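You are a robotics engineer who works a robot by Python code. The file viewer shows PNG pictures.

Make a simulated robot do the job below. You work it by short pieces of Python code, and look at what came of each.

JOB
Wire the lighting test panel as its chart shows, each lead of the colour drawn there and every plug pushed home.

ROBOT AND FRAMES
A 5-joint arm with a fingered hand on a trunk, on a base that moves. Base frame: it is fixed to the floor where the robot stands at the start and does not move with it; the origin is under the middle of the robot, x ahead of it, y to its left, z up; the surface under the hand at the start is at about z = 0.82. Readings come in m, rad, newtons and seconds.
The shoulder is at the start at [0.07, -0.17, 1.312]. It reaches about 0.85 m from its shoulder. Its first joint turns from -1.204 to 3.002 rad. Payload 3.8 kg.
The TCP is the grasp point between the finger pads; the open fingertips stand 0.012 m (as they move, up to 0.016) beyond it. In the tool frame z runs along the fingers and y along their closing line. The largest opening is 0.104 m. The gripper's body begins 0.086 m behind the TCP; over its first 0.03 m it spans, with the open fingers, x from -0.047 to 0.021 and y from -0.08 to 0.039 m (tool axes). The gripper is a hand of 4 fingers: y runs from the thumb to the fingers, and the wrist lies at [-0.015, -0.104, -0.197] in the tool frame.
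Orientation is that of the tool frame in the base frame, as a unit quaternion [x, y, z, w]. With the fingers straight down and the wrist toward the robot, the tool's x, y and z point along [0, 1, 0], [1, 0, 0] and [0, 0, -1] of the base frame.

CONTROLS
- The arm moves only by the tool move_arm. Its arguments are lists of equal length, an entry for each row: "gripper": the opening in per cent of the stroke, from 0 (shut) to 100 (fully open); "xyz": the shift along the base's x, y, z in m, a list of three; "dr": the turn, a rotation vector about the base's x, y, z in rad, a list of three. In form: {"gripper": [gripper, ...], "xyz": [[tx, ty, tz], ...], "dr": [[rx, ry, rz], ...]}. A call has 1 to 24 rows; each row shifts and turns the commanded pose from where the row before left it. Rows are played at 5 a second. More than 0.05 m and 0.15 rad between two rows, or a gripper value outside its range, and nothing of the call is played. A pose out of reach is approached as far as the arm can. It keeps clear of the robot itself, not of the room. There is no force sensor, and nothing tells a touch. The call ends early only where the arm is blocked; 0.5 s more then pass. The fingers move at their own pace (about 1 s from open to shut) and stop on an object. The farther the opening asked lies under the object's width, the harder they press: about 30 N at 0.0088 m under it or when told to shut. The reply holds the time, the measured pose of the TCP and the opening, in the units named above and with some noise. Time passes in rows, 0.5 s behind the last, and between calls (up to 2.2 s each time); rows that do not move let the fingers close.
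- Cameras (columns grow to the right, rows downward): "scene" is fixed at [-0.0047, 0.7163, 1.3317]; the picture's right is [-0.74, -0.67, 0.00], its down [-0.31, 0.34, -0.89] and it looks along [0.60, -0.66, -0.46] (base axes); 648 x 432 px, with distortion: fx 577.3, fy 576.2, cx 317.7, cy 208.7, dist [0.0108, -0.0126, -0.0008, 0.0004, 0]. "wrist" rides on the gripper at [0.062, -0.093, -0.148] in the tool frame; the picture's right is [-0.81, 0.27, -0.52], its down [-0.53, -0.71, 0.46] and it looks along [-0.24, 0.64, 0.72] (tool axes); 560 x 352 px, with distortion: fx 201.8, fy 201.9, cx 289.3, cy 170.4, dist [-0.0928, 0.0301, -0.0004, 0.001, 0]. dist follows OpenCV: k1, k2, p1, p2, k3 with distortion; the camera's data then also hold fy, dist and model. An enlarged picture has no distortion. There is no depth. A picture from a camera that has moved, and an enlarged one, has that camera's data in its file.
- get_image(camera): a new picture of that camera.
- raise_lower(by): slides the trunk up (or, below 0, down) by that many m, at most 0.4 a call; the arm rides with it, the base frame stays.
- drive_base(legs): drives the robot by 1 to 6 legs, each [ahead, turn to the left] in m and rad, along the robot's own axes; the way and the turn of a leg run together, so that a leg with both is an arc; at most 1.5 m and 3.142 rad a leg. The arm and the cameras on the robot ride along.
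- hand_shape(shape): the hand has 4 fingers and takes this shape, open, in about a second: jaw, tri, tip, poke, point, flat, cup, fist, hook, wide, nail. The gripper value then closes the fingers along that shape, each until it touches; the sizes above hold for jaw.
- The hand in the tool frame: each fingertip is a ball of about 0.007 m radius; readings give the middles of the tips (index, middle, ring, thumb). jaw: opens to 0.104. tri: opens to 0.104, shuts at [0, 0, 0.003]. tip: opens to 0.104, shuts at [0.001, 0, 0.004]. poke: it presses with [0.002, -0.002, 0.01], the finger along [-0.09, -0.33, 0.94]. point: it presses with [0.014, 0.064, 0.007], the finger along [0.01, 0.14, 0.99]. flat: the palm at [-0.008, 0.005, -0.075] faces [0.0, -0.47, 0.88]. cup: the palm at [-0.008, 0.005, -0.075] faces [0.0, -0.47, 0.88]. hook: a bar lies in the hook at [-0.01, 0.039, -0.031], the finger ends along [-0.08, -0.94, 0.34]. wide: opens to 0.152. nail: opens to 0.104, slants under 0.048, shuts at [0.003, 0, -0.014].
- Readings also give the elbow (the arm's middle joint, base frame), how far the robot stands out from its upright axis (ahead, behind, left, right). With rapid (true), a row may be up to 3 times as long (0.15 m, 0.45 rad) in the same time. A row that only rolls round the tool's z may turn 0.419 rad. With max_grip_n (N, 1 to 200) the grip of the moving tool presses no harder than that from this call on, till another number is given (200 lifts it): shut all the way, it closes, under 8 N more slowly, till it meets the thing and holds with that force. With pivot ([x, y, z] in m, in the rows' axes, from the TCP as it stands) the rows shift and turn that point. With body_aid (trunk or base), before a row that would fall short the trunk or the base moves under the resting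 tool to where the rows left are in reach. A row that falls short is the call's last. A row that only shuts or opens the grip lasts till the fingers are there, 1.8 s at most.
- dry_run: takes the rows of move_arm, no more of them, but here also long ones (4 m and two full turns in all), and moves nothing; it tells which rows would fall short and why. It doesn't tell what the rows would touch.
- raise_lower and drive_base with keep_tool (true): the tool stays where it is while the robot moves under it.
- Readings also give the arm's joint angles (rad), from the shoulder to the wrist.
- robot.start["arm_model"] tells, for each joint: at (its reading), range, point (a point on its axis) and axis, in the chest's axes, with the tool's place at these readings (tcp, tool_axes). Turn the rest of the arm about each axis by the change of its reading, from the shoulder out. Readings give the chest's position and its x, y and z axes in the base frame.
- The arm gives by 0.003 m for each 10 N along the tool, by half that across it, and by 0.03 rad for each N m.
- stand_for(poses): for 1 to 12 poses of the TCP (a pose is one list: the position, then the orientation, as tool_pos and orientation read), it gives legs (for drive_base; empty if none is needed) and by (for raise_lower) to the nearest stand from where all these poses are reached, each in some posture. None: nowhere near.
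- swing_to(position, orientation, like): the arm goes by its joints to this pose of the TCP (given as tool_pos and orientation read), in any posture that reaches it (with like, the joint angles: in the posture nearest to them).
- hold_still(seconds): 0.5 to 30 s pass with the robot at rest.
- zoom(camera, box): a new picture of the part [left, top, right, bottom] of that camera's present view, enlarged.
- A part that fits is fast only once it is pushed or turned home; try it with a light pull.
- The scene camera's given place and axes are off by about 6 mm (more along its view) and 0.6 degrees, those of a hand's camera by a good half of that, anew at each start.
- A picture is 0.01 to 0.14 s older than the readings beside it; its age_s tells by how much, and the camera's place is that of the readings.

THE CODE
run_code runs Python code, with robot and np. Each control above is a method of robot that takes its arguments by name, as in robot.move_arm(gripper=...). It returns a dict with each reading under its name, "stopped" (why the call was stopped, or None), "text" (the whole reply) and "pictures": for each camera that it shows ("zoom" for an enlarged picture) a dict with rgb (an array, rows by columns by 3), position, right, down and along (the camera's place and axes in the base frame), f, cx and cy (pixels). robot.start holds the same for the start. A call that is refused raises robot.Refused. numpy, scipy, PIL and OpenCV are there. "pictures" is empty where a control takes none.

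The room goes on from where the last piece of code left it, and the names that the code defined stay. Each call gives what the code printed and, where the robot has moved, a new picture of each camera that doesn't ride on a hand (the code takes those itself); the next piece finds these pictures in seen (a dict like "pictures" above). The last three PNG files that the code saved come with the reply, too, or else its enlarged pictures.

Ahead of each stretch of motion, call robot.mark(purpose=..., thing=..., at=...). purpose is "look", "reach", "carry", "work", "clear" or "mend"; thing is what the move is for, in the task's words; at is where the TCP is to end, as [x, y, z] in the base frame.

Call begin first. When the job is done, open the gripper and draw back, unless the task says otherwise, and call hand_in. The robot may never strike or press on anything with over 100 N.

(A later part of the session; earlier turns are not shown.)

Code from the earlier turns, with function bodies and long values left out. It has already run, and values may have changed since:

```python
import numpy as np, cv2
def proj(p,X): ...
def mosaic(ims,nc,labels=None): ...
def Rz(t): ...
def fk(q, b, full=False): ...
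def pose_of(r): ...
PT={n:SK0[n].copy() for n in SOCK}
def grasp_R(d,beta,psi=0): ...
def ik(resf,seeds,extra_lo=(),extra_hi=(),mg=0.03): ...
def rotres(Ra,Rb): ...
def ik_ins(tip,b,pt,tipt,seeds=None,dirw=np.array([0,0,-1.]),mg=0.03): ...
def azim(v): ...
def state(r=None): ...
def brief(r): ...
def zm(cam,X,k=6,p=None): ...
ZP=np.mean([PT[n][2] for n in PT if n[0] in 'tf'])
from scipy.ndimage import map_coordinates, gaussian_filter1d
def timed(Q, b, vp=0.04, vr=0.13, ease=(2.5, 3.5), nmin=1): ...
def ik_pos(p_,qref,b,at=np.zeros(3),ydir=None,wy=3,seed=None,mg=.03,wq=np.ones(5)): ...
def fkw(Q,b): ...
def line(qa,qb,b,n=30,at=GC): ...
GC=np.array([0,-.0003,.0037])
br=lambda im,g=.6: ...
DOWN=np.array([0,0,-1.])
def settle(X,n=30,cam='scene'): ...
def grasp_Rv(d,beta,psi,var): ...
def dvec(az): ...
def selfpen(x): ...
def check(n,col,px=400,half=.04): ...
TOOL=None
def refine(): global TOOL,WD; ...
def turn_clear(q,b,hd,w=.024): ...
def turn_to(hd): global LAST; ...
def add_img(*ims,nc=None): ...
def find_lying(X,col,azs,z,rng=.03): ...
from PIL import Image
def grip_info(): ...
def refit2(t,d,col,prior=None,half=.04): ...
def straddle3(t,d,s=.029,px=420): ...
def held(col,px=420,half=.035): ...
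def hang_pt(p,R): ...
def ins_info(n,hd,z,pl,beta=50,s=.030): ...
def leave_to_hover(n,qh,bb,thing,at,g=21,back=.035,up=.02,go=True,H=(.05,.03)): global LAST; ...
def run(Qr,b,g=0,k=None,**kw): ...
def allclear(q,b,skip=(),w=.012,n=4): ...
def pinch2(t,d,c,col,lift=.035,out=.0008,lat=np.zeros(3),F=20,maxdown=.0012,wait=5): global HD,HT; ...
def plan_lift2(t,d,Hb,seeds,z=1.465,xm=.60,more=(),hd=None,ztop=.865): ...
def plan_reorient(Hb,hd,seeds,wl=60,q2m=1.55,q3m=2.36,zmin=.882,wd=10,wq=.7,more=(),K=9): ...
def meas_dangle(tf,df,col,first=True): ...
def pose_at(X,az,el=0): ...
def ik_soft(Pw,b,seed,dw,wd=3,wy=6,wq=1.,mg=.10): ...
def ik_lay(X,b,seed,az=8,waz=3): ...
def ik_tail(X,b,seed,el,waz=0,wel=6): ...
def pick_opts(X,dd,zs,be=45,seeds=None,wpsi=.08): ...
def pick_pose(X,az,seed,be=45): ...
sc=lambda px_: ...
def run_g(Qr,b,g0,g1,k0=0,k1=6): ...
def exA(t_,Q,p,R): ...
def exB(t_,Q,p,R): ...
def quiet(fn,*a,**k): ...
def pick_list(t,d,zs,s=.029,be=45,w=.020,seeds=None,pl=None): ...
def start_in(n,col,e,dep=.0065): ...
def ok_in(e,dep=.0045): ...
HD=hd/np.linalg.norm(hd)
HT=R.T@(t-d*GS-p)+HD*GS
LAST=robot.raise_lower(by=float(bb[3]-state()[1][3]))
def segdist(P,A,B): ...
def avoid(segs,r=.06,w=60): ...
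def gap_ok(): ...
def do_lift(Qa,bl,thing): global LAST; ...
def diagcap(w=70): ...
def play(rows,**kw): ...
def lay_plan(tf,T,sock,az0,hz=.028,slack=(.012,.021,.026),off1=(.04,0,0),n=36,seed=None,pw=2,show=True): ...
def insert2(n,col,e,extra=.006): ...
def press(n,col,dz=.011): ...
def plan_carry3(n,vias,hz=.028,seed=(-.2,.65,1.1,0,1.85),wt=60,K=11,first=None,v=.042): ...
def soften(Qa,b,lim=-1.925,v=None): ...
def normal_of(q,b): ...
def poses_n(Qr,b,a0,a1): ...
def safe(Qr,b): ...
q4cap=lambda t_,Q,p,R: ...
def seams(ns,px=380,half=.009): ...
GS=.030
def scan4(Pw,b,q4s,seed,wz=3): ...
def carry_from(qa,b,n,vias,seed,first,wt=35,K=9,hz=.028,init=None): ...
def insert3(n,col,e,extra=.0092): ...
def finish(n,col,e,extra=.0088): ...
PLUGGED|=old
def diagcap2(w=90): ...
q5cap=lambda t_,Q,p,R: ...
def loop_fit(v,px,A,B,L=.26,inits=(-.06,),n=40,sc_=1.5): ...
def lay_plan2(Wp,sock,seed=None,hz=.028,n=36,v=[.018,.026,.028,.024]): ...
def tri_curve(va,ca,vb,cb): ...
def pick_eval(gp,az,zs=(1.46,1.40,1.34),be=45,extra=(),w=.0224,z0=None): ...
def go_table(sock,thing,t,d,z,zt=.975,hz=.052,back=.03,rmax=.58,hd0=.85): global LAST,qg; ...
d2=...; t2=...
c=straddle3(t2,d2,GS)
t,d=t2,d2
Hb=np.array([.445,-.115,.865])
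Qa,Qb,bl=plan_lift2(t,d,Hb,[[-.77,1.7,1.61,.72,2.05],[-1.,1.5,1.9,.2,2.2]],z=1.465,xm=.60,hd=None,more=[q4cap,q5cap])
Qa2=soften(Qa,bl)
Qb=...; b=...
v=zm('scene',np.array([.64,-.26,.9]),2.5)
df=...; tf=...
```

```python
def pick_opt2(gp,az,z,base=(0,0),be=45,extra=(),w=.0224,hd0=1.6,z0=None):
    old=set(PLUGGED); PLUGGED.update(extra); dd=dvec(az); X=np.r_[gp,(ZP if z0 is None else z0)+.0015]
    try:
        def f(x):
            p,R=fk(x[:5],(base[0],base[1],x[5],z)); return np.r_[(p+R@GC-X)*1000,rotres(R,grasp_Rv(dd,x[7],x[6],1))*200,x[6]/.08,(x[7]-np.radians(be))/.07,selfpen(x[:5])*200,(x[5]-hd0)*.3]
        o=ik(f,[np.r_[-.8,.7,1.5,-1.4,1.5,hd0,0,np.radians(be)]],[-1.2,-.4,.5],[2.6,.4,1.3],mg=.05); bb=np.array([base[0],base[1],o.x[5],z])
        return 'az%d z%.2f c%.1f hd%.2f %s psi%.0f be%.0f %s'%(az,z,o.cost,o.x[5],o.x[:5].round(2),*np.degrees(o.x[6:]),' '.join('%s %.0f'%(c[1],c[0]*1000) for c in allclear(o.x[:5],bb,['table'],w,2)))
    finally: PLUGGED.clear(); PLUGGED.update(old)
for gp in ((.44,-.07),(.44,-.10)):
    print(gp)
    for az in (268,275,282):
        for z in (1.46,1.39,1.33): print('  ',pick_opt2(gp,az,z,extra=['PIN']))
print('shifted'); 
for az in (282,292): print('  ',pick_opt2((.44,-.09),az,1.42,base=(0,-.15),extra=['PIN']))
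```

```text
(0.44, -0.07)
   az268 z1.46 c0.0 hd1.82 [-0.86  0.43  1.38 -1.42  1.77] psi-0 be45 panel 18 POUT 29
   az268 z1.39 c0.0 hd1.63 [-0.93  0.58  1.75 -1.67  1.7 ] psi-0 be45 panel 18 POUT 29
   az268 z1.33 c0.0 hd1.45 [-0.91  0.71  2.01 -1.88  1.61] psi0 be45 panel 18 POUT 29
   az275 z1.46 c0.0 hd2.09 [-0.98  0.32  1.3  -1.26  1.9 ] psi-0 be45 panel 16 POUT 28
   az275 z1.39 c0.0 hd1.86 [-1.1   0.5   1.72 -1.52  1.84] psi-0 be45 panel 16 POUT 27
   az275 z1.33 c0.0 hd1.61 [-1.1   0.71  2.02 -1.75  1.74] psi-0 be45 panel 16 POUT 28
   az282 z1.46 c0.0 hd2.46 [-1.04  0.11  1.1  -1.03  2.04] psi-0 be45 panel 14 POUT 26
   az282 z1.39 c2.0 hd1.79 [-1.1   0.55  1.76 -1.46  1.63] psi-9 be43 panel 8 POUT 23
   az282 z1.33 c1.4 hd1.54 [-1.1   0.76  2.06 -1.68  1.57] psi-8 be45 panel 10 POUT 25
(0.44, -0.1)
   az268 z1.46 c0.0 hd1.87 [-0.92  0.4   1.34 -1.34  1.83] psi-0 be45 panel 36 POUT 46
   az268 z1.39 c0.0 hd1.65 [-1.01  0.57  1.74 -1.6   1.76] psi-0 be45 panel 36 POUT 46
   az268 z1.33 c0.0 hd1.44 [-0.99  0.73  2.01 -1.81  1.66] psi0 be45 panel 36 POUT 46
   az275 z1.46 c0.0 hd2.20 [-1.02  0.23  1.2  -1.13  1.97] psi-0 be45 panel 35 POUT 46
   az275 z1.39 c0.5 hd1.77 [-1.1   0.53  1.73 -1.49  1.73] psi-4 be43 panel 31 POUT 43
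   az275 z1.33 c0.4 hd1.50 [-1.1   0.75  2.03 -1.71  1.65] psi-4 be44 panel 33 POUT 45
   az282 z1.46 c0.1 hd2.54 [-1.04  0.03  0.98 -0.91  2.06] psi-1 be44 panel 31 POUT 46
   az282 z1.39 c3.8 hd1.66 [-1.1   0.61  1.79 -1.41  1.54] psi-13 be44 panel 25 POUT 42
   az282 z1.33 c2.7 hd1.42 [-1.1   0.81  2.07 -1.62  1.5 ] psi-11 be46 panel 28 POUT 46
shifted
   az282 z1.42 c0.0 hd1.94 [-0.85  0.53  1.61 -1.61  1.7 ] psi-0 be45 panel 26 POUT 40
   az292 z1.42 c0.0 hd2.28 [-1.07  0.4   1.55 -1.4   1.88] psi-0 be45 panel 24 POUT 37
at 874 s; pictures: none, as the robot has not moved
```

```python
def lay_plan3(tf,TT,prof,sock,seed=None,show=True,hz=.028):
    # prof: (horizontal distance, azimuth, slack) of the cord's hang point
    q0,b=state(); p0,R0_=fk(q0,b); r0=p0[2]-tf[2]; off=(tf-p0)[:2]; ro=np.linalg.norm(off); da=azim(np.r_[off,0])-azim(R0_[:,2]); da=(da+180)%360-180
    Hs=[TT+[0,0,r0-.003]]+[TT+dvec(az)*h+[0,0,np.sqrt((r0-s)**2-h*h)] for h,az,s in prof]; psi=np.full(len(Hs),azim(R0_[:,2]))
    for it in range(3):
        Wp=[H-dvec(a+da)*ro*(1-.25*k/len(Hs)) for k,(H,a) in enumerate(zip(Hs,psi))]
        Qr,b=quiet(lay_plan2,Wp,sock,seed=seed,hz=hz) if it<2 or not show else lay_plan2(Wp,sock,seed=seed,hz=hz)
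        pp,Rr,_=fkw(Qr,b); az=np.degrees(np.unwrap(np.arctan2(Rr[:,1,2],Rr[:,0,2]))); psi=np.array([az[np.linalg.norm(pp-w_,axis=1).argmin()] for w_ in Wp])
    print('r0 %.3f off %.3f da %.0f'%(r0,ro,da),psi.round(0)); return Qr,b
tf2,df2=meas_dangle(tf,df,'b',False); print((tf2-tf)*1000); tf=(tf+tf2)/2
Qr,b=lay_plan3(tf,np.array([.436,-.115,.8196]),[(.035,80,.010),(.10,82,.030),(.17,86,.045)],'PIN',seed=[-.5,.2,1.7,-.5,1.3])
o=ik_ins(PT['PIN']-[0,0,.0134],b,HD,HT,[Qr[-1]]); print(o.cost,o.x,allclear(o.x,b,['PIN'],.012,3))
```

```text
refine [] cost 0.2 tool-reading mm [ 0.8 -0.  -0.1]
dangling [ 0.4378 -0.0897  0.8634] [ 0.017  0.002 -1.   ] tilt 1.0 [(119, 0.12, [0.0, -0.0]), (125, 0.05, [0.2, -0.1])]
[ 0.7404  0.5759 -0.3745]
end [0.4252 0.0764 0.9143] tool az 86 [-0.5302  0.2949  1.6491 -0.0385  1.3675]
[[  0.486  -0.095   1.13   -1.004   1.752   1.384   1.185   1.728   0.061  -0.052  -0.997 166.859]
 [  0.486  -0.1     1.119  -1.022   1.742   1.385   1.146   1.722   0.073  -0.078  -0.994 166.573]
 [  0.485  -0.107   1.104  -1.045   1.729   1.387   1.095   1.715   0.087  -0.114  -0.99  166.37 ]
 [  0.485  -0.116   1.09   -1.068   1.717   1.389   1.044   1.707   0.101  -0.151  -0.983 166.383]
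 [  0.485  -0.109   1.08   -1.014   1.612   1.421   0.963   1.749   0.087  -0.13   -0.988 156.227]
 [  0.485  -0.083   1.067  -0.903   1.412   1.491   0.816   1.83    0.042  -0.047  -0.998 137.741]
 [  0.479  -0.055   1.04   -0.826   1.193   1.585   0.592   1.86    0.01    0.01   -1.    121.652]
 [  0.469  -0.022   1.004  -0.749   0.929   1.686   0.304   1.79    0.016   0.028  -0.999 105.718]
 [  0.457   0.012   0.965  -0.657   0.644   1.717   0.083   1.642   0.014   0.02   -1.     93.466]
 [  0.44    0.049   0.933  -0.576   0.421   1.687  -0.012   1.479   0.006   0.01   -1.     87.811]
 [  0.427   0.073   0.916  -0.535   0.308   1.653  -0.036   1.379   0.001   0.001  -1.     86.273]]
path error 0.00046006477943093 22 (21, 22, (0.0496, 'PIN', [0.0, -0.014, 0.003]))
r0 0.266 off 0.048 da 7 [166. 147. 122.  93.]
4.569185692375977e-26 [-0.4586  0.2416  1.4511  0.0852  1.3249] [(0.0129, 'POUT', [-0.028, 0.025, -0.037]), (0.0211, 'button', [-0.01, 0.033, -0.031]), (0.0225, 'panel', [0.0, -0.013, 0.003])]
at 874 s; pictures: m.png
```

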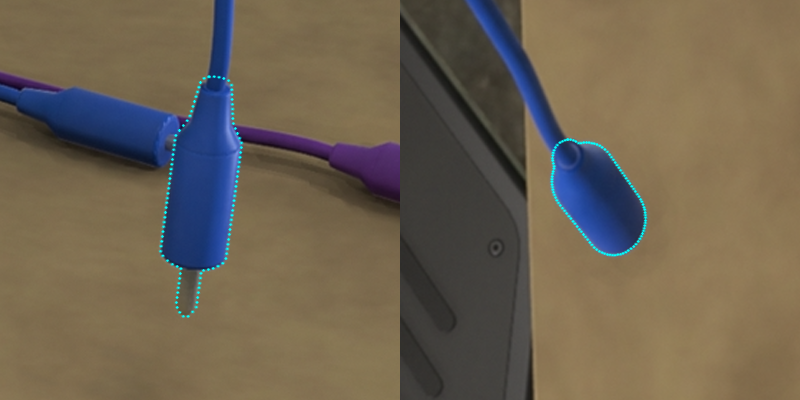

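```python
Qr,b=lay_plan3(tf,np.array([.437,-.115,.8196]),[(.035,72,.010),(.10,78,.030),(.17,85,.045)],'PIN',seed=[-.5,.2,1.7,-.5,1.3],show=False)
robot.mark(purpose='carry',thing='plug of the first blue lead to socket PUSH IN',at=[float(x) for x in fk(Qr[-1],b)[0]])
if run(Qr,b,0):
    grip_info(); e=check('PIN','b')
    v=zm('scene',np.array([.43,.02,.86]),3.5); add_img(np.array(Image.fromarray(br(v['rgb'],.8)).resize((600,400),Image.LANCZOS)))
```

```text
r0 0.266 off 0.048 da 7 [166. 146. 121.  93.]
in reach 22
t 878.7 stop None p [0.4255 0.0758 0.9143] w 0.0053 q [-0.534  0.298  1.653 -0.033  1.367] b [-0.0002 -0.0007  0.7408  1.4645] model err [ 1.4 -0.3  0.7] [ 1.2  1.4 -2.2]
t 878.7 w 0.0053 [ 1.3 12.2  5.2] [  1.  -10.3   2.8] gap 22.6 dOUT 2.0
refine ['B'] cost 0.5 tool-reading mm [-0.4  0.2 -0.3]
held [-0.0223  0.0007  0.023 ] [-0.7886 -0.0364  0.6138] beta 52.1 out 0.5 s 30.2 y 0.9 [(101, 0.13, [-0.6, 0.1]), (67, 0.23, [0.1, -0.2])]
tip-PIN [ 0.3 -0.5 27.3] dir [ 0.015 -0.016 -1.   ] tips [0.0013, 0.0122, 0.0052] [0.001, -0.0103, 0.0028]
at 879 s; pictures: scene, m.png
```

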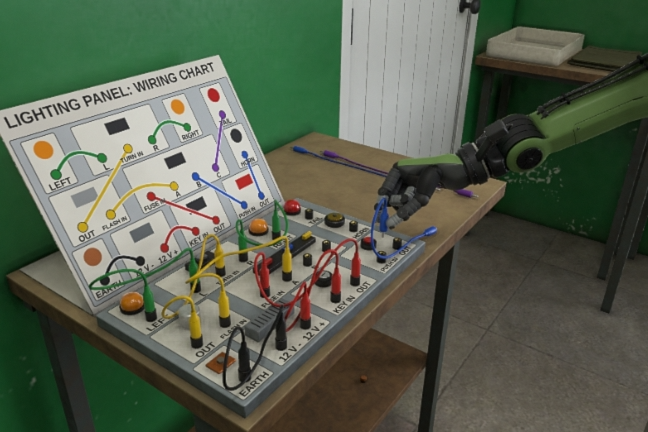

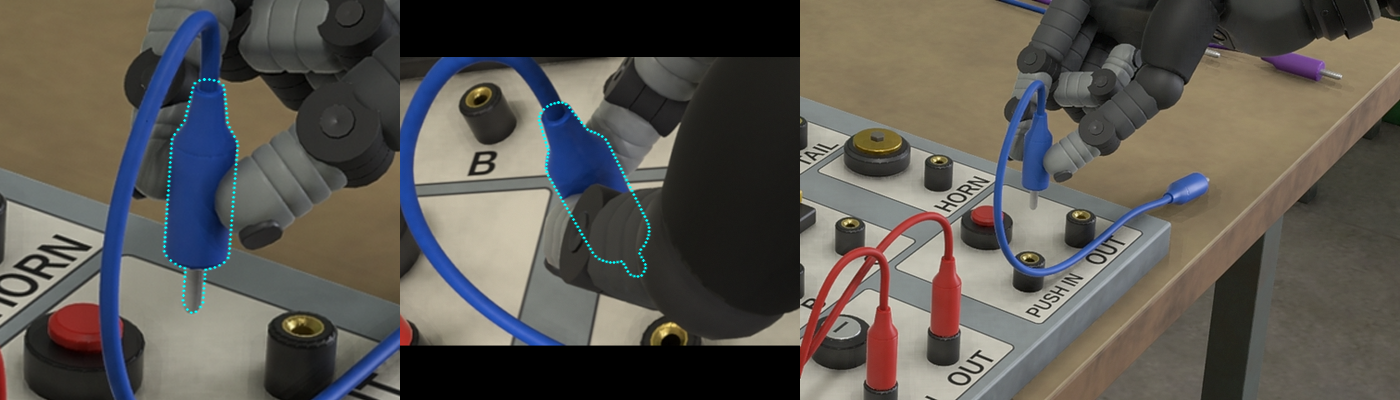

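```python
e,dp=insert3('PIN','b',e,extra=.0095); print(e,dp)
```

```text
t 880.2 stop None p [0.4242 0.0773 0.889 ] w 0.0053 q [-0.49   0.26   1.531  0.045  1.358] b [-0.0002 -0.0007  0.7408  1.4645] model err [0.3 0.1 0.7] [-2.   1.8  0.8]
refine ['C'] cost 0.5 tool-reading mm [ 0.5 -0.1 -0.4]
held [-0.0225  0.0008  0.0224] [-0.7898 -0.0322  0.6125] beta 52.2 out 0.0 s 29.9 y 0.8 [(95, 0.13, [-0.5, -0.1]), (68, 0.28, [0.1, -0.1])]
tip-PIN [-0.4  0.4  2.3] dir [ 0.008 -0.005 -1.   ] tips [0.0013, 0.0122, 0.0052] [0.001, -0.0103, 0.0028]
t 881.6 stop None p [0.4272 0.0774 0.8814] w 0.006 q [-0.473  0.251  1.492  0.059  1.361] b [-0.0006 -0.0008  0.7408  1.4645] model err [2.6 0.3 1.8] [ 0.6 -3.2  0.6]
t 881.6 w 0.0060 [ 1.3 12.2  5.2] [ 1.3 -9.6  1.6] gap 22.1 dOUT 2.7
refine ['C', 'B'] cost 0.5 tool-reading mm [-1.2  0.  -0.6]
held [-0.0229  0.0007  0.0208] [-0.8245 -0.0451  0.5641] beta 55.6 out 0.7 s 29.8 y 0.7 [(97, 0.1, [-0.4, -0.0]), (65, 0.18, [0.1, -0.1])]
tip-PIN [ 0.4 -0.8 -4.9] dir [-0.017 -0.059 -0.998] tips [0.0013, 0.0122, 0.0052] [0.0013, -0.0096, 0.0016]
t 883.2 stop None p [0.4256 0.0761 0.8693] w 0.0053 q [-0.445  0.241  1.41   0.133  1.356] b [-0.0019 -0.0013  0.7408  1.4666] model err [ 0.2  0.4 -1. ] [ 1.1 -2.  -2.1]
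PIN depth mm 13.01 lean [-0.032 -0.038] [(97, 0.09, [-0.0, -0.0])]
hand moved 11.8 of 18.0
t 883.2 w 0.0053 [ 1.2 10.8  5.4] [ 3.3 -9.5  1.7] gap 20.7 dOUT 1.3
t 883.8 stop None p [0.4267 0.0755 0.8683] w 0.0054 q [-0.442  0.239  1.401  0.14   1.353] b [-0.0021 -0.0018  0.7407  1.4666] model err [ 1.7  0.3 -0.4] [ 3.  -2.5 -1.4]
PIN depth mm 13.15 lean [-0.033 -0.043] [(98, 0.09, [-0.0, -0.0])]
t 883.8 w 0.0054 [ 1.2 10.8  5.4] [ 5.2 -9.1  0.7] gap 20.8 dOUT 0.8
t 884.8 stop None p [0.4259 0.0754 0.8701] w 0.0049 q [-0.457  0.244  1.44   0.098  1.358] b [ 0.0011 -0.      0.7411  1.4647] model err [-0.6 -0.7 -0.3] [ 0.  -0.4  1.1]
PIN depth mm 13.11 lean [-0.022 -0.038] [(99, 0.09, [-0.0, -0.0])]
t 884.8 w 0.0049 [ 1.2 10.8  5.4] [  3.5 -10.3   1.3] gap 21.6 dOUT 1.5
[ 0.0004 -0.0008 -0.0049] 0.013112182362010616
at 885 s; pictures: scene, m.png
```

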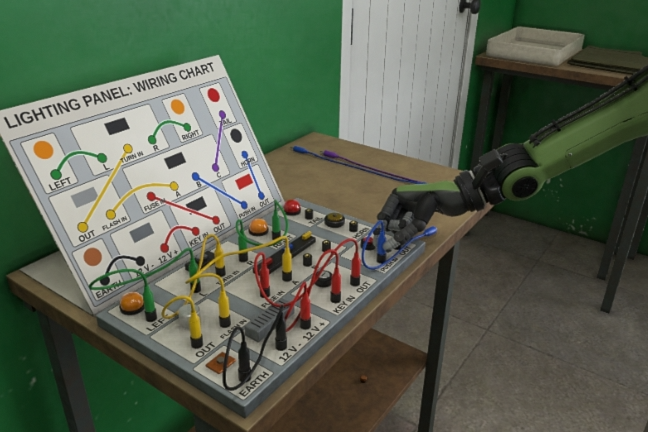

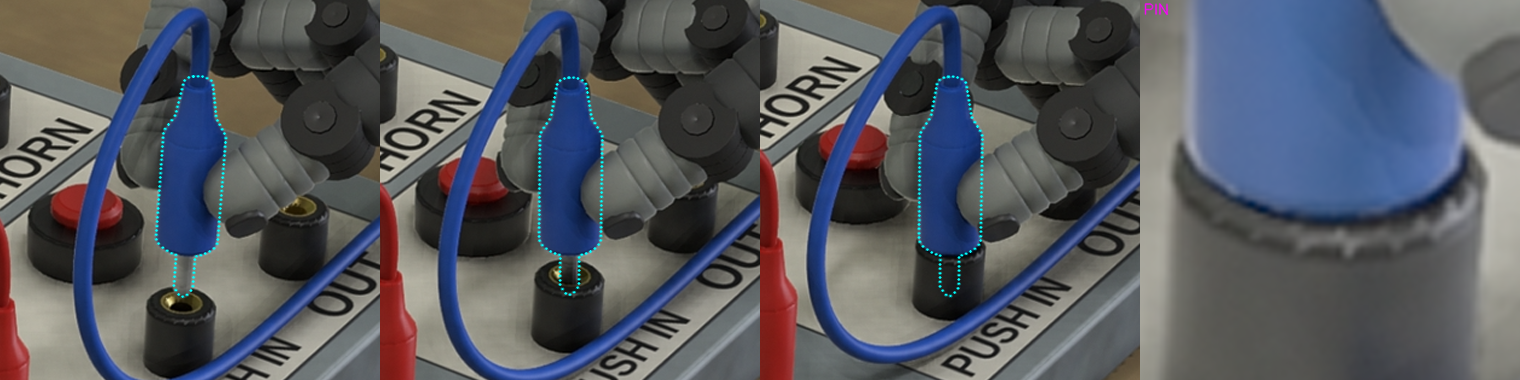

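```python
def shoulder(n,col,N=3,Rp=.0063,Rs=.0075,show=False):
    X=PT[n]; prof=0
    for i in range(N):
        v=zm('scene',X-[0,0,.004],6); u=v['position']-X; u[2]=0; u/=np.linalg.norm(u); s=np.array([-u[1],u[0],0]); zs=np.arange(-.022,.006,.00005); offs=np.linspace(-.0018,.0018,9); I=v['rgb'].astype(np.float32); P=[]
        for R_ in (Rp,Rs):
            G=X+(u[None]*np.sqrt(R_**2-offs**2)[:,None]+s[None]*offs[:,None])[:,None]+np.array([0,0,1.])*zs[None,:,None]; uv=proj(v,G.reshape(-1,3))
            P.append(np.stack([map_coordinates(I[...,c],[uv[:,1],uv[:,0]],order=1) for c in range(3)],-1).reshape(len(offs),len(zs),3).mean(0))
        prof=prof+np.array(P)/N
    g1=np.gradient(gaussian_filter1d(prof[0].max(1),2)); m=(zs>-.0012)&(zs<.002); w1=np.where(m,np.maximum(g1,0),0); k=w1.argmax(); w1=w1[k-8:k+9]**2; z1=(zs[k-8:k+9]*w1).sum()/w1.sum()
    g0=-np.gradient(gaussian_filter1d(prof[1].mean(1),2)); m=(zs>-.0175)&(zs<-.012); w0=np.where(m,np.maximum(g0,0),0); k=w0.argmax(); c0=w0[k]; w0=w0[k-8:k+9]**2; z0=(zs[k-8:k+9]*w0).sum()/w0.sum()
    return round((z1-z0)*1000,2),round(z1*1000,2),round(z0*1000,2),round(float(c0),1)
COL={'L':'g','LEFT':'g','R':'g','RIGHT':'g','TURN':'y','FOUT':'y','FLASH':'y','A':'y','VM':'k','EARTH':'k','VP':'r','KIN':'r','FUSE':'r','KOUT':'r','PIN':'b','B':'b','HORN':'b','POUT':'b','C':'p','TAIL':'p'}
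for n in sorted(PLUGGED|{'PIN'}): print(n,shoulder(n,COL[n]))
(t,d),im=find_lying(np.array([.44,-.08,ZP]),'b',range(270,315,5),z=ZP); Image.fromarray(im).save('m.png')
```

```text
A (np.float64(15.5), np.float64(0.59), np.float64(-14.91), 8.0)
EARTH (np.float64(13.82), np.float64(-1.07), np.float64(-14.89), 3.6)
FLASH (np.float64(15.73), np.float64(0.84), np.float64(-14.9), 9.8)
FOUT (np.float64(15.16), np.float64(0.24), np.float64(-14.92), 10.3)
FUSE (np.float64(15.61), np.float64(0.62), np.float64(-14.99), 3.6)
KIN (np.float64(15.34), np.float64(0.43), np.float64(-14.91), 10.5)
KOUT (np.float64(15.28), np.float64(0.44), np.float64(-14.84), 9.5)
L (np.float64(13.78), np.float64(-1.06), np.float64(-14.84), 8.0)
LEFT (np.float64(15.26), np.float64(0.33), np.float64(-14.93), 9.4)
PIN (np.float64(15.53), np.float64(0.56), np.float64(-14.96), 6.7)
R (np.float64(15.39), np.float64(0.42), np.float64(-14.97), 7.3)
RIGHT (np.float64(12.57), np.float64(0.48), np.float64(-12.1), 0.7)
TURN (np.float64(15.27), np.float64(0.38), np.float64(-14.89), 6.1)
VM (np.float64(13.81), np.float64(-1.05), np.float64(-14.86), 10.6)
VP (np.float64(15.2), np.float64(0.29), np.float64(-14.91), 9.9)
found 8.6 [ 0.4347 -0.0932  0.8229] az -83.1 el -13.3 [(109, 0.11, [-0.0, 0.0])]
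at 885 s; pictures: m.png
```

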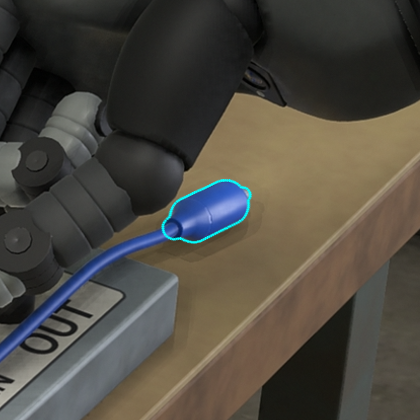

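```python
PLUGGED.add('PIN'); q0,b=state()
for rot in (0,-5,-8):
    dh=Rz(np.radians(rot))@d; th=t-d*GS+dh*GS; print('rot',rot)
    out=pick_list(th,dh,[1.465,1.42,1.38,1.34],s=.030,be=44,w=.0214,seeds={'pos':[np.r_[-.9,.6,1.5,-1.4,1.8,1.8,0,np.radians(44)]]})
for hd in (1.2,1.35,1.5,1.65,1.8): print(hd,ins_info('B',hd,1.465,PLUGGED,48))
```

```text
rot 0
pos 1.465: 0.9 [-1.1   0.21  1.28 -1.01  2.07  2.3 ] psi -3 be 39 [(0.0029, 'table'), (0.0186, 'panel'), (0.0367, 'POUT')]
pos 1.420: 2.8 [-1.1   0.57  1.75 -1.28  1.74  1.73] psi -10 be 41 [(0.0008, 'table'), (0.0165, 'panel'), (0.0375, 'POUT')]
pos 1.380: 2.2 [-1.1   0.71  1.96 -1.42  1.69  1.54] psi -9 be 43 [(0.0011, 'table'), (0.0181, 'panel'), (0.04, 'POUT')]
pos 1.340: 1.2 [-1.1   0.83  2.13 -1.56  1.69  1.42] psi -7 be 43 [(0.0018, 'table'), (0.0197, 'panel'), (0.0416, 'POUT')]
rot -5
pos 1.465: 0.0 [-1.1   0.24  1.32 -1.04  2.17  2.24] psi 0 be 43 [(0.0039, 'table'), (0.0249, 'panel'), (0.0458, 'POUT')]
pos 1.420: 0.6 [-1.1   0.52  1.71 -1.34  1.9   1.81] psi -4 be 41 [(0.0027, 'table'), (0.0216, 'panel'), (0.0421, 'POUT')]
pos 1.380: 0.5 [-1.1   0.67  1.93 -1.49  1.83  1.6 ] psi -4 be 42 [(0.0026, 'table'), (0.0224, 'panel'), (0.0438, 'POUT')]
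pos 1.340: 0.2 [-1.1   0.78  2.1  -1.63  1.82  1.48] psi -3 be 43 [(0.0031, 'table'), (0.0238, 'panel'), (0.0453, 'POUT')]
rot -8
pos 1.465: 0.0 [-1.06  0.33  1.41 -1.14  2.11  2.06] psi -0 be 44 [(0.0039, 'table'), (0.0259, 'panel'), (0.0481, 'POUT')]
pos 1.420: 0.1 [-1.1   0.5   1.71 -1.36  1.99  1.82] psi -1 be 43 [(0.0036, 'table'), (0.0255, 'panel'), (0.0465, 'POUT')]
pos 1.380: 0.0 [-1.1   0.65  1.92 -1.52  1.92  1.63] psi -1 be 43 [(0.0035, 'table'), (0.0257, 'panel'), (0.047, 'POUT')]
pos 1.340: 0.0 [-1.09  0.76  2.1  -1.67  1.88  1.49] psi -0 be 44 [(0.0039, 'table'), (0.0259, 'panel'), (0.0481, 'POUT')]
1.2 109:13fuses
1.35 121:13fuses
1.5 131:13fuses
1.65 138:5RIGHT
1.8 x
at 885 s; pictures: none, as the robot has not moved
```

```python
dh=Rz(np.radians(-6))@d; th=t-d*GS+dh*GS
c_,x,bb=pick_list(th,dh,[1.34],s=.030,be=44,w=.0214,seeds={'pos':[np.r_[-1.,.7,2.,-1.6,1.8,1.5,0,np.radians(44)]]})[0]
qg=x[:5]; pg,Rg=fk(qg,bb)
qh=ik_pos(pg+[0,0,.012],qg,bb,ydir=Rg[:,1],wy=3,mg=.07); print(qh,fk(qh,b)[0],selfpen(qh),turn_clear(qh,b,bb[2]))
ok=leave_to_hover('PIN',qh,b,'second plug of the first blue lead',t-d*GS,back=.03,up=.04); print(ok); brief(LAST)
(t,d),im=find_lying(t-d*.026,'b',range(270,300,5),z=ZP); print(shoulder('PIN','b'))
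v=zm('scene',np.array([.43,.02,.85]),3.5); Image.fromarray(mosaic([im,seams(['PIN'],420)],2)).save('m.png'); add_img(np.array(Image.fromarray(br(v['rgb'],.8)).resize((630,420),Image.LANCZOS)))
```

```text
pos 1.340: 0.1 [-1.1   0.77  2.1  -1.64  1.84  1.48] psi -2 be 43 [(0.0034, 'table'), (0.0248, 'panel'), (0.0463, 'POUT')]
[-1.0819  0.7732  2.1243 -1.7326  1.7986] [ 0.2758 -0.3372  0.9711] 0.0 (0.1297, 'panel', [0.0, -0.019, 0.003])
[[ 0.427  0.073  0.876 -0.468  0.257  1.454  0.109  1.36 ]
 [ 0.418  0.034  0.947 -0.671  0.489  1.758  0.047  1.414]
 [ 0.388 -0.028  0.969 -0.885  0.792  2.094 -0.444  1.502]
 [ 0.357 -0.113  0.966 -1.022  0.923  2.251 -0.914  1.579]
 [ 0.325 -0.206  0.972 -1.098  0.916  2.307 -1.333  1.66 ]
 [ 0.293 -0.296  0.979 -1.112  0.839  2.233 -1.643  1.749]
 [ 0.276 -0.337  0.971 -1.082  0.773  2.124 -1.733  1.799]]
20 every row is in reach (0, 17, (0.0298, 'PIN', [0.0, -0.019, 0.003])) (0.1941, 'table', [0.003, 0.026, -0.011])
t 886.3 stop None p [0.4237 0.0745 0.8702] w 0.0197 q [-0.459  0.243  1.44   0.096  1.358] b [ 0.0013 -0.0003  0.7408  1.465 ] model err [-1.8 -0.5  0.5] [-0.8  0.7 -0.4]
t 890.7 stop None p [ 0.2769 -0.338   0.9707] w 0.0198 q [-1.082  0.777  2.122 -1.726  1.796] b [ 0.0013 -0.0003  0.7408  1.465 ] model err [-0.8 -0.3 -0.1] [-1.1 -0.3 -0.5]
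True
t 890.7 stop None p [ 0.2769 -0.338   0.9707] w 0.0198 q [-1.082  0.777  2.122 -1.726  1.796] b [ 0.0013 -0.0003  0.7408  1.465 ] model err [-0.8 -0.3 -0.1] [-1.1 -0.3 -0.5]
found 8.8 [ 0.4348 -0.0932  0.8229] az -83.1 el -13.3 [(120, 0.1, [-0.0, 0.0])]
(np.float64(15.42), np.float64(0.47), np.float64(-14.95), 7.3)
at 891 s; pictures: scene, m.png
```

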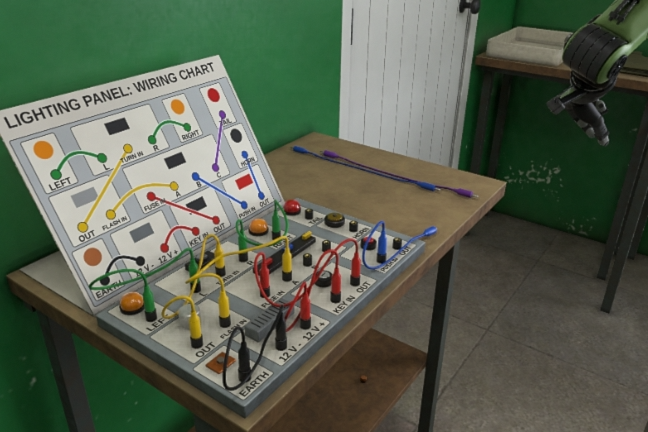

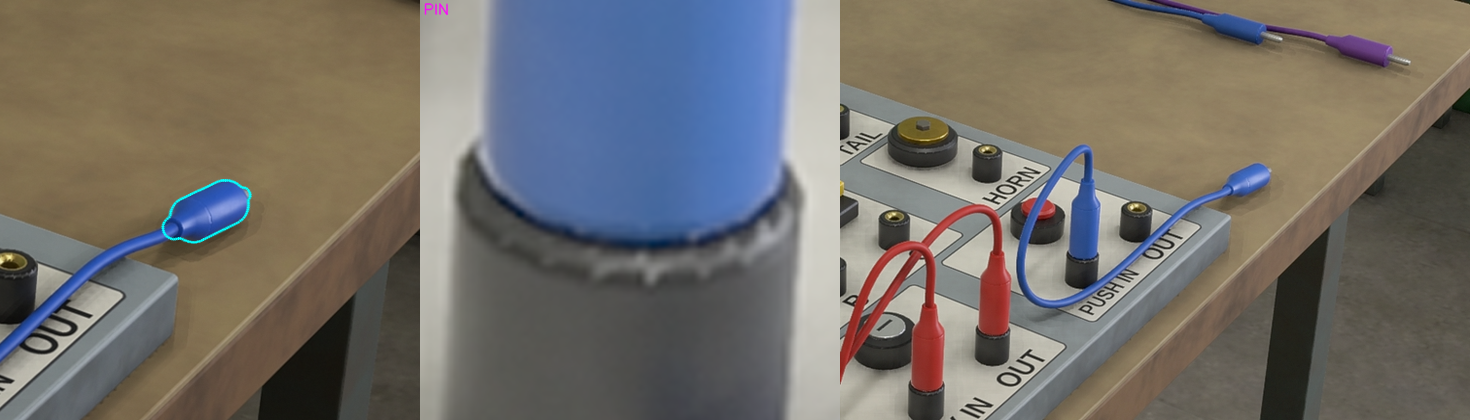

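```python
robot.mark(purpose='reach',thing='second plug of the first blue lead',at=[float(x) for x in (t-d*GS)])
turn_to(1.475)
q0,b=state(); b1=b.copy(); b1[3]=1.378; print(allclear(q0,b1,[],.022,3))
LAST=robot.raise_lower(by=float(1.378-b[3])); brief(LAST)
t,d=refit2(t,d,'b'); print(t,d,azim(d),np.degrees(np.arcsin(d[2])),t-d*GS)
```

```text
t 893.2 stop None p [ 0.4325 -0.0632  0.9706] w 0.0198 q [-1.082  0.777  2.121 -1.724  1.794] b [ 0.0014 -0.0005  1.48    1.465 ] model err [-0.5  0.5  0.1] [-1.   0.1  0.8]
[(0.0529, 'table', [0.001, 0.017, 0.004]), (0.057, 'panel', [0.0, -0.018, 0.003]), (0.0762, 'POUT', [0.006, 0.029, -0.04])]
t 894.7 stop None p [ 0.4314 -0.0645  0.8839] w 0.0198 q [-1.08   0.775  2.119 -1.723  1.792] b [ 0.001  -0.0011  1.4789  1.3806] model err [-1.   0.2 -1.6] [-1.5 -1.5  1.4]
refine ['POUT', 'HORN'] cost 0.7 tool-reading mm [ 0.8  0.  -0.1]
moved mm [ 0.4 -0.8 -0.5] grip pt [ 0.4 -0.8 -0.5] [ 0.1165 -0.9656 -0.2324] [(124, 0.1, [0.0, -0.0]), (124, 0.03, [-0.0, -0.1])]
[ 0.4352 -0.094   0.8223] [ 0.1165 -0.9656 -0.2324] -83.1195332700557 -13.435634459505016 [ 0.4317 -0.065   0.8293]
at 895 s; pictures: scene, m.png
```

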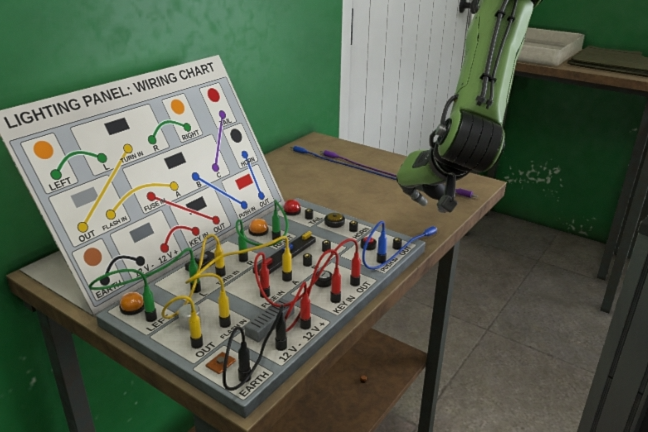

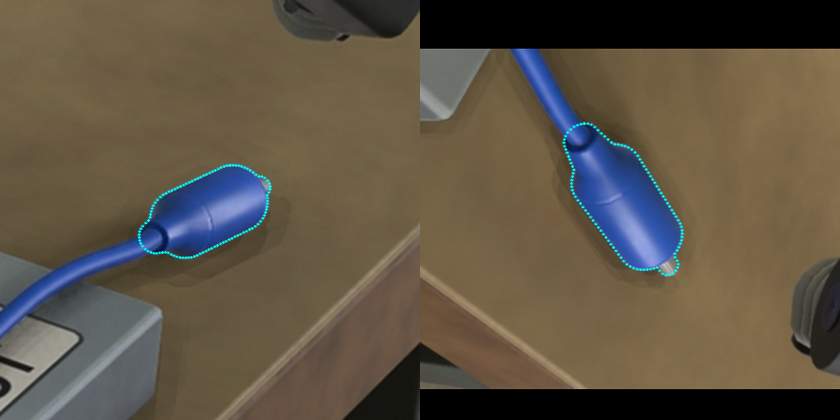

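```python
def ik_free(X,d,b,seed,be=44,wr=.07,mg=.04):
    def f(x):
        p,R=fk(x[:5],b); return np.r_[(p+R@GC-X)*3000,rotres(R,grasp_R(Rz(x[7])@d,x[5],x[6]))*200,(x[5]-np.radians(be))/.07,x[6]/.04,x[7]/wr]
    o=ik(f,[np.r_[seed,np.radians(be),0,0]],[.4,-.6,-.4],[1.3,.6,.4],mg=mg); return o
q0,b=state(); u=np.array([0,0,1.])-d*d[2]; u/=np.linalg.norm(u)
for z in (1.38,1.36,1.345,1.33,1.315):
    b1=b.copy(); b1[3]=z; o=ik_free(t-d*GS+u*.0012,d,b1,q0); print(z,round(o.cost,2),o.x[:5].round(2),'be,psi,rot',np.degrees(o.x[5:]).round(1),[c[:2] for c in allclear(o.x[:5],b1,[],.02,3)],selfpen(o.x[:5]))
```

```text
1.38 3.92 [-1.    0.69  1.95 -1.55  1.76] be,psi,rot [44.1 -3.9 -8.8] [(0.0019, 'table'), (0.0259, 'panel'), (0.0482, 'POUT')] 0.0
1.36 2.49 [-1.05  0.73  2.03 -1.59  1.8 ] be,psi,rot [43.9 -3.1 -7.1] [(0.0022, 'table'), (0.0253, 'panel'), (0.0477, 'POUT')] 0.0
1.345 1.6 [-1.09  0.77  2.08 -1.61  1.83] be,psi,rot [43.8 -2.4 -5.7] [(0.0024, 'table'), (0.0249, 'panel'), (0.0468, 'POUT')] 0.0
1.33 0.99 [-1.11  0.8   2.13 -1.67  1.83] be,psi,rot [42.3 -1.4 -4.7] [(0.0026, 'table'), (0.0238, 'panel'), (0.0443, 'POUT')] 0.0
1.315 1.02 [-1.11  0.81  2.17 -1.75  1.82] be,psi,rot [39.9 -0.3 -4. ] [(0.0029, 'table'), (0.0221, 'panel'), (0.0405, 'POUT')] 0.0
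at 895 s; pictures: none, as the robot has not moved
```

```python
LAST=robot.raise_lower(by=float(1.343-b[3])); brief(LAST); refine()
q0,b=state(); o=ik_free(t-d*GS+u*.0012,d,b,q0,wr=.12); print(o.x[:5].round(3),np.degrees(o.x[5:]).round(1))
corr=TOOL[0]-fk(q0,b)[0]*.3-pose_of(LAST)[0]*.7
o=ik_free(t-d*GS+u*.0012-corr*.6,d,b,o.x[:5],wr=.12); qg=o.x[:5]
Qr=timed(line(q0,qg,b,12),b,.007,.06,(1.2,2)); print(len(Qr),[c[:2] for c in allclear(qg,b,[],.02,2)])
if run(Qr,b,21): c=straddle3(t,d,GS)
```

```text
t 895.8 stop None p [ 0.4323 -0.0647  0.8462] w 0.0198 q [-1.075  0.771  2.112 -1.719  1.787] b [-0.0008 -0.0009  1.479   1.344 ] model err [ 1.5 -0.4 -0.8] [ 0.4  0.1 -0.2]
refine ['POUT', 'HORN'] cost 0.5 tool-reading mm [-0.4  0.2 -0.1]
[-1.083  0.766  2.078 -1.638  1.849] [43.9 -1.  -7.1]
5 [(0.003, 'table'), (0.0263, 'panel')]
in reach 5
t 896.9 stop None p [ 0.4323 -0.0631  0.833 ] w 0.0198 q [-1.082  0.764  2.082 -1.642  1.848] b [-0.0004 -0.0008  1.479   1.344 ] model err [ 0.9 -0.1 -1.1] [ 0.7 -0.7  0.7]
refine ['POUT', 'HORN'] cost 0.6 tool-reading mm [ 0.3 -0.1  0.4]
plug - GC: along 0.1 y -0.5 out 1.0 dir in tool [-0.687  0.121  0.716] w 0.0198 [[-0.0002, 0.0178, 0.004], [0.0001, -0.0195, 0.003]]
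at 897 s; pictures: scene, m.png
```

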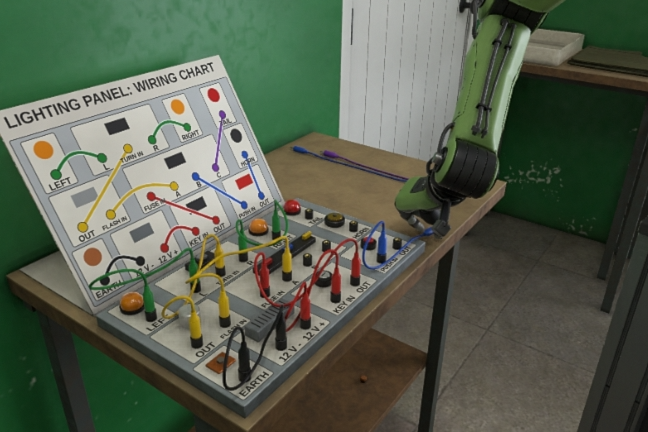

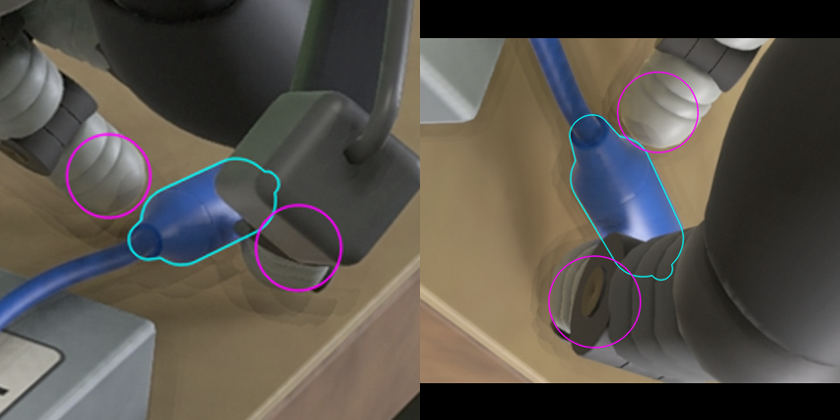

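```python
V=pinch2(t,d,c,'b',lift=.02,out=.0011,lat=np.array([0,.003,0]),F=20,wait=6)
```

```text
t 899.0 stop None p [ 0.431  -0.0627  0.8333] w 0.0067 q [-1.082  0.763  2.084 -1.642  1.848] b [-0.0004 -0.0009  1.479   1.344 ] model err [ 0.5  0.  -0.8] [ 0.4  1.  -3. ]
t 899.0 w 0.0067 [1.7 9.6 4.2] [ -1.3 -10.8   3. ] gap 20.7 dOUT 2.9
t 900.2 stop None p [ 0.4302 -0.0608  0.8536] w 0.0067 q [-1.115  0.805  2.152 -1.702  1.845] b [-0.0009 -0.001   1.479   1.344 ] model err [ 0.1  0.1 -0.6] [-0.2  1.6 -2. ]
t 900.2 w 0.0067 [1.7 9.6 4.2] [ -0.1 -10.8   3. ] gap 20.5 dOUT 2.1
refine ['POUT', 'HORN'] cost 0.5 tool-reading mm [ 1.3 -0.4 -0.4]
held [-0.0216  0.0003  0.0232] [-0.7417  0.0151  0.6705] beta 47.9 out -0.5 s 29.8 y 0.5 [(70, 0.12, [0.2, -0.0]), (63, 0.14, [0.0, -0.1])]
   out_GC -0.0
at 900 s; pictures: scene, m.png
```

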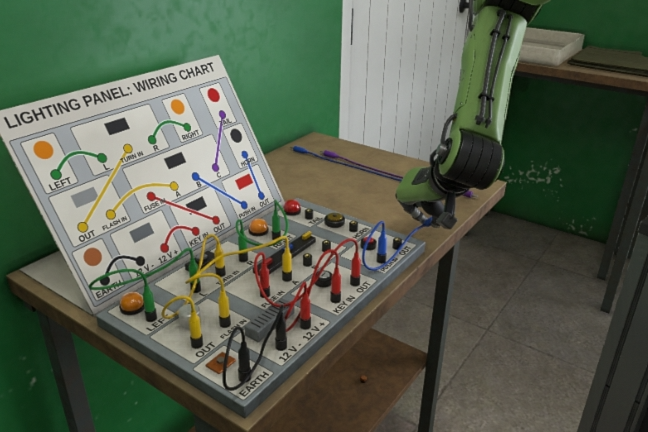

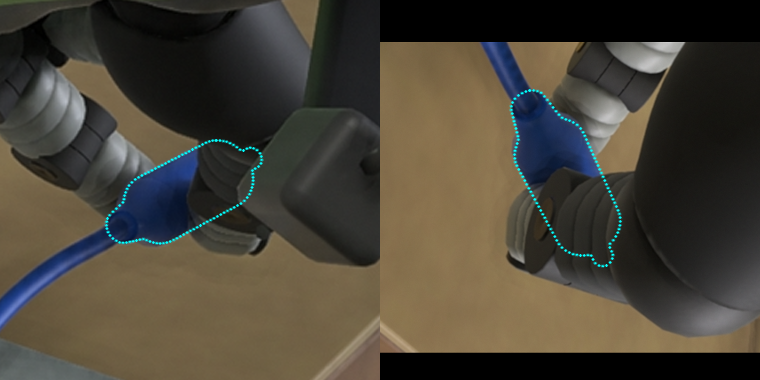

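```python
robot.mark(purpose='carry',thing='second plug of the first blue lead to socket B',at=[float(x) for x in PT['B']+[0,0,.058]])
q0,b=state(); LAST=robot.raise_lower(by=float(1.465-b[3])); grip_info(); held('b',380)
q0,b=state()
Qr=carry_from(q0,b,'B',[(.3,(.44,.04,1.0)),(.6,(.47,.15,.99))],(-.6,.7,1.3,.2,1.7),'PIN',wt=25,K=9)
v=zm('scene',np.array([.48,.1,.89]),3); add_img(np.array(Image.fromarray(br(v['rgb'],.8)).resize((570,380),Image.LANCZOS)))
```

```text
t 902.3 w 0.0067 [1.7 9.6 4.2] [  4.6 -10.5   3. ] gap 20.3 dOUT -1.1
refine ['POUT', 'HORN', 'C', 'TAIL'] cost 1.0 tool-reading mm [-0.7 -0.5  1.5]
held [-0.0158 -0.0017  0.0235] [-0.6728 -0.0624  0.7372] beta 42.4 out -0.6 s 27.5 y 0.5 [(64, 0.16, [-0.1, 0.1]), (60, 0.11, [0.0, -0.0])]
   out_GC 1.7
end 0.0 [-0.72  0.86  1.01  0.75  1.69] az 141 home 0.0 [(0.013, 'RIGHT', [-0.028, 0.026, -0.066]), (0.0147, 'fuses', [-0.028, 0.025, -0.037])]
19 (18, 19, (0.0334, 'RIGHT', [-0.028, 0.025, -0.044]))
[-1.12  0.82  2.17 -1.71  1.86] tip [ 0.432 -0.087  0.964] dist 0.138 dir [-0.02 -0.97 -0.23] (0.1328, 'panel')
[-1.05  0.83  2.19 -1.72  1.8 ] tip [ 0.438 -0.045  0.964] dist 0.108 dir [ 0.03 -0.96 -0.27] (0.1184, 'PIN')
[-1.07  0.98  2.25 -1.58  1.73] tip [0.451 0.017 0.973] dist 0.094 dir [ 0.25 -0.9  -0.35] (0.0896, 'PIN')
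[-1.09  1.15  2.22 -1.32  1.69] tip [0.466 0.079 0.965] dist 0.099 dir [ 0.44 -0.78 -0.45] (0.0783, 'PIN')
[-1.09  1.25  2.05 -0.93  1.68] tip [0.486 0.126 0.937] dist 0.11 dir [ 0.52 -0.64 -0.56] (0.0694, 'KOUT')
[-1.08  1.25  1.84 -0.54  1.68] tip [0.502 0.143 0.909] dist 0.114 dir [ 0.48 -0.54 -0.69] (0.0469, 'A')
[-1.02  1.18  1.62 -0.14  1.69] tip [0.51  0.149 0.891] dist 0.118 dir [ 0.35 -0.44 -0.83] (0.0369, 'A')
[-0.92  1.05  1.38  0.26  1.69] tip [0.512 0.155 0.884] dist 0.122 dir [ 0.19 -0.28 -0.94] (0.0355, 'A')
[-0.78  0.91  1.12  0.62  1.69] tip [0.508 0.162 0.883] dist 0.122 dir [ 0.04 -0.08 -1.  ] (0.0344, 'A')
[-0.72  0.86  1.01  0.75  1.69] tip [0.506 0.165 0.883] dist 0.121 dir [-0.  0. -1.] (0.0334, 'RIGHT')
at 903 s; pictures: scene, m.png
```

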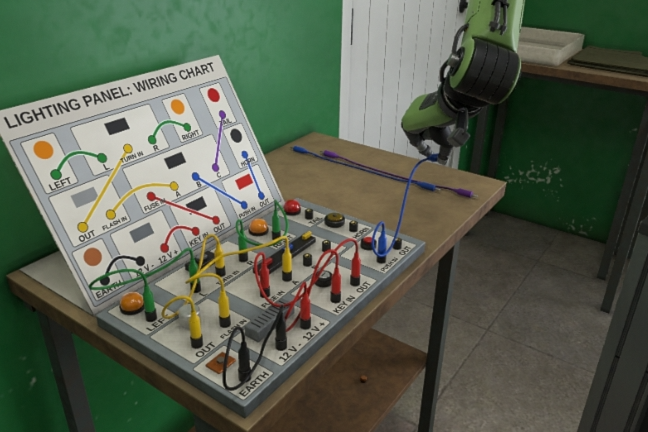

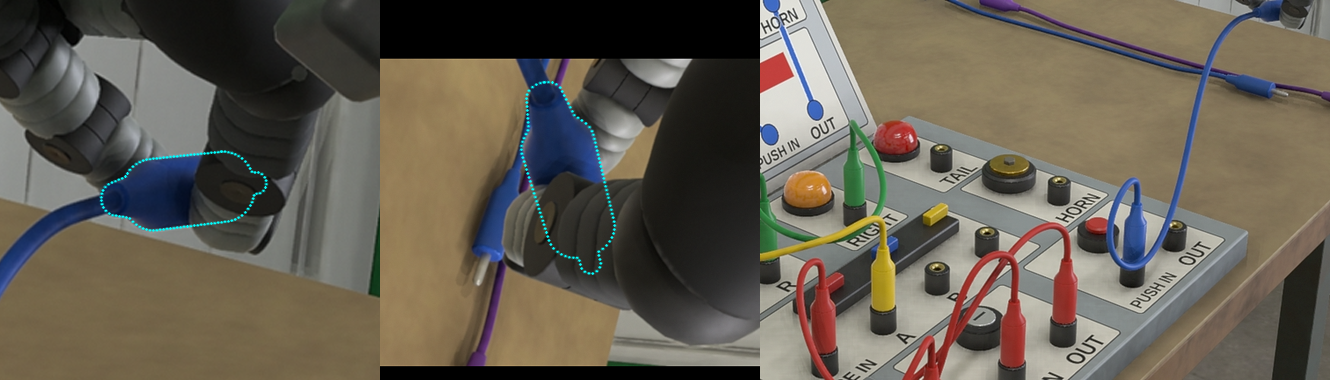

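```python
Qr=carry_from(q0,b,'B',[(.28,(.39,.03,.985)),(.5,(.395,.125,.985)),(.75,(.465,.165,.965))],(-.72,.86,1.0,.75,1.69),'PIN',wt=50,K=10)
print(selfpen(Qr).max())
```

```text
end 0.0 [-0.72  0.86  1.01  0.75  1.69] az 141 home 0.0 [(0.013, 'RIGHT', [-0.028, 0.026, -0.066]), (0.0147, 'fuses', [-0.028, 0.025, -0.037])]
21 (20, 21, (0.0334, 'RIGHT', [-0.028, 0.025, -0.044]))
[-1.12  0.82  2.17 -1.71  1.86] tip [ 0.432 -0.087  0.964] dist 0.138 dir [-0.02 -0.97 -0.23] (0.1328, 'panel')
[-1.05  0.79  2.21 -1.72  1.77] tip [ 0.417 -0.049  0.962] dist 0.109 dir [ 0.01 -0.96 -0.27] (0.1158, 'POUT')
[-1.07  0.85  2.33 -1.6   1.65] tip [0.397 0.003 0.968] dist 0.102 dir [ 0.19 -0.91 -0.37] (0.0898, 'PIN')
[-1.09  0.98  2.36 -1.4   1.59] tip [0.396 0.056 0.969] dist 0.11 dir [ 0.36 -0.8  -0.48] (0.0819, 'PIN')
[-1.09  1.13  2.27 -1.09  1.55] tip [0.41  0.113 0.956] dist 0.12 dir [ 0.5  -0.64 -0.58] (0.0691, 'KOUT')
[-1.09  1.27  2.07 -0.7   1.55] tip [0.438 0.157 0.934] dist 0.126 dir [ 0.56 -0.48 -0.68] (0.0524, 'KOUT')
[-1.09  1.33  1.85 -0.31  1.57] tip [0.464 0.173 0.919] dist 0.129 dir [ 0.52 -0.37 -0.77] (0.0478, 'KOUT')
[-1.07  1.27  1.62  0.08  1.6 ] tip [0.481 0.164 0.91 ] dist 0.121 dir [ 0.38 -0.31 -0.87] (0.044, 'A')
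[-0.96  1.1   1.36  0.43  1.64] tip [0.496 0.156 0.902] dist 0.118 dir [ 0.18 -0.2  -0.96] (0.0428, 'A')
[-0.79  0.92  1.12  0.67  1.68] tip [0.504 0.161 0.889] dist 0.12 dir [ 0.04 -0.06 -1.  ] (0.0369, 'A')
[-0.72  0.86  1.01  0.75  1.69] tip [0.506 0.165 0.883] dist 0.121 dir [-0.  0. -1.] (0.0334, 'RIGHT')
0.0
at 903 s; pictures: none, as the robot has not moved
```

```python
if run(Qr,b,0):
    grip_info()
    if gap_ok(): e=check('B','b')
    v=zm('scene',np.array([.48,.13,.88]),3.5); add_img(np.array(Image.fromarray(br(v['rgb'],.8)).resize((600,400),Image.LANCZOS)))
```

```text
in reach 21
t 907.2 stop None p [0.509  0.1618 0.9108] w 0.0064 q [-0.717  0.857  1.009  0.756  1.684] b [ 0.0002 -0.0014  1.479   1.4607] model err [ 0.4 -0.1 -0.2] [-0.8  1.9  0.2]
t 907.2 w 0.0064 [0.9 8.7 4.2] [ -3.2 -11.3   3.4] gap 20.4 dOUT 3.3
refine ['C'] cost 0.5 tool-reading mm [0.5 0.2 0.9]
held [-0.0223  0.004   0.0222] [-0.7338  0.1527  0.662 ] beta 47.9 out -0.5 s 28.5 y 0.9 [(82, 0.08, [-0.4, 0.4]), (62, 0.17, [0.1, -0.3])]
tip-B [ 8.2  1.6 25.4] dir [ 0.204  0.121 -0.972] tips [0.0009, 0.0087, 0.0042] [-0.0032, -0.0113, 0.0034]
at 909 s; pictures: scene, m.png
```

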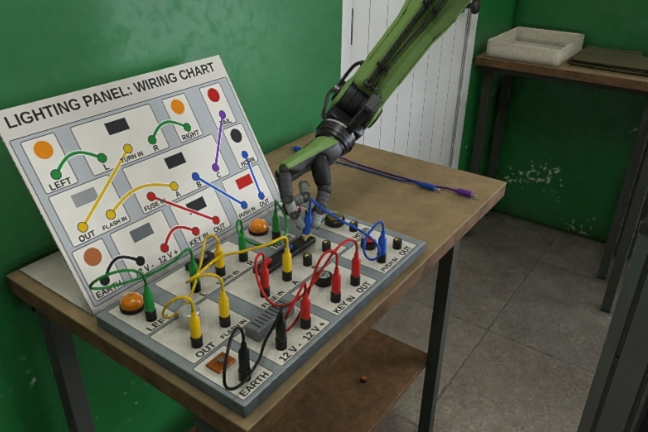

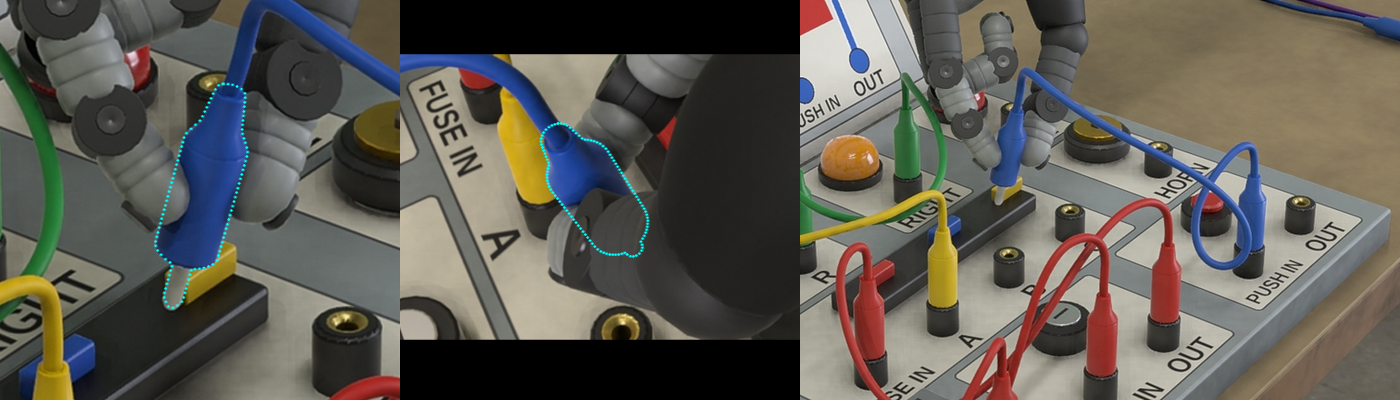

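```python
q0,b=state()
for hz in (.0025,-.0134):
    o2=ik_ins(PT['B']+[0,0,hz],b,HD,HT,[q0]); print(round(o2.cost,2),o2.x.round(2),azim(fk(o2.x,b)[1][:,2]).round(0),allclear(o2.x,b,['B'],.012,4))
v=zm('scene',np.array([.43,.095,.88]),6); Image.fromarray(br(v['rgb'],.8)).resize((972,654),Image.LANCZOS).save('m.png')
```

```text
0.0 [-0.7   0.81  1.04  0.58  1.99] 136.0 [(0.0178, 'RIGHT', [-0.028, 0.026, -0.066]), (0.0243, 'fuses', [-0.028, 0.025, -0.037]), (0.0287, 'A', [0.001, 0.012, 0.004]), (0.0383, 'panel', [0.001, 0.012, 0.004])]
0.0 [-0.66  0.76  0.99  0.56  1.98] 133.0 [(0.0084, 'fuses', [-0.028, 0.025, -0.037]), (0.0139, 'RIGHT', [-0.01, 0.032, -0.07]), (0.0224, 'panel', [0.001, 0.012, 0.004]), (0.025, 'C', [-0.026, -0.002, -0.043])]
at 909 s; pictures: m.png
```

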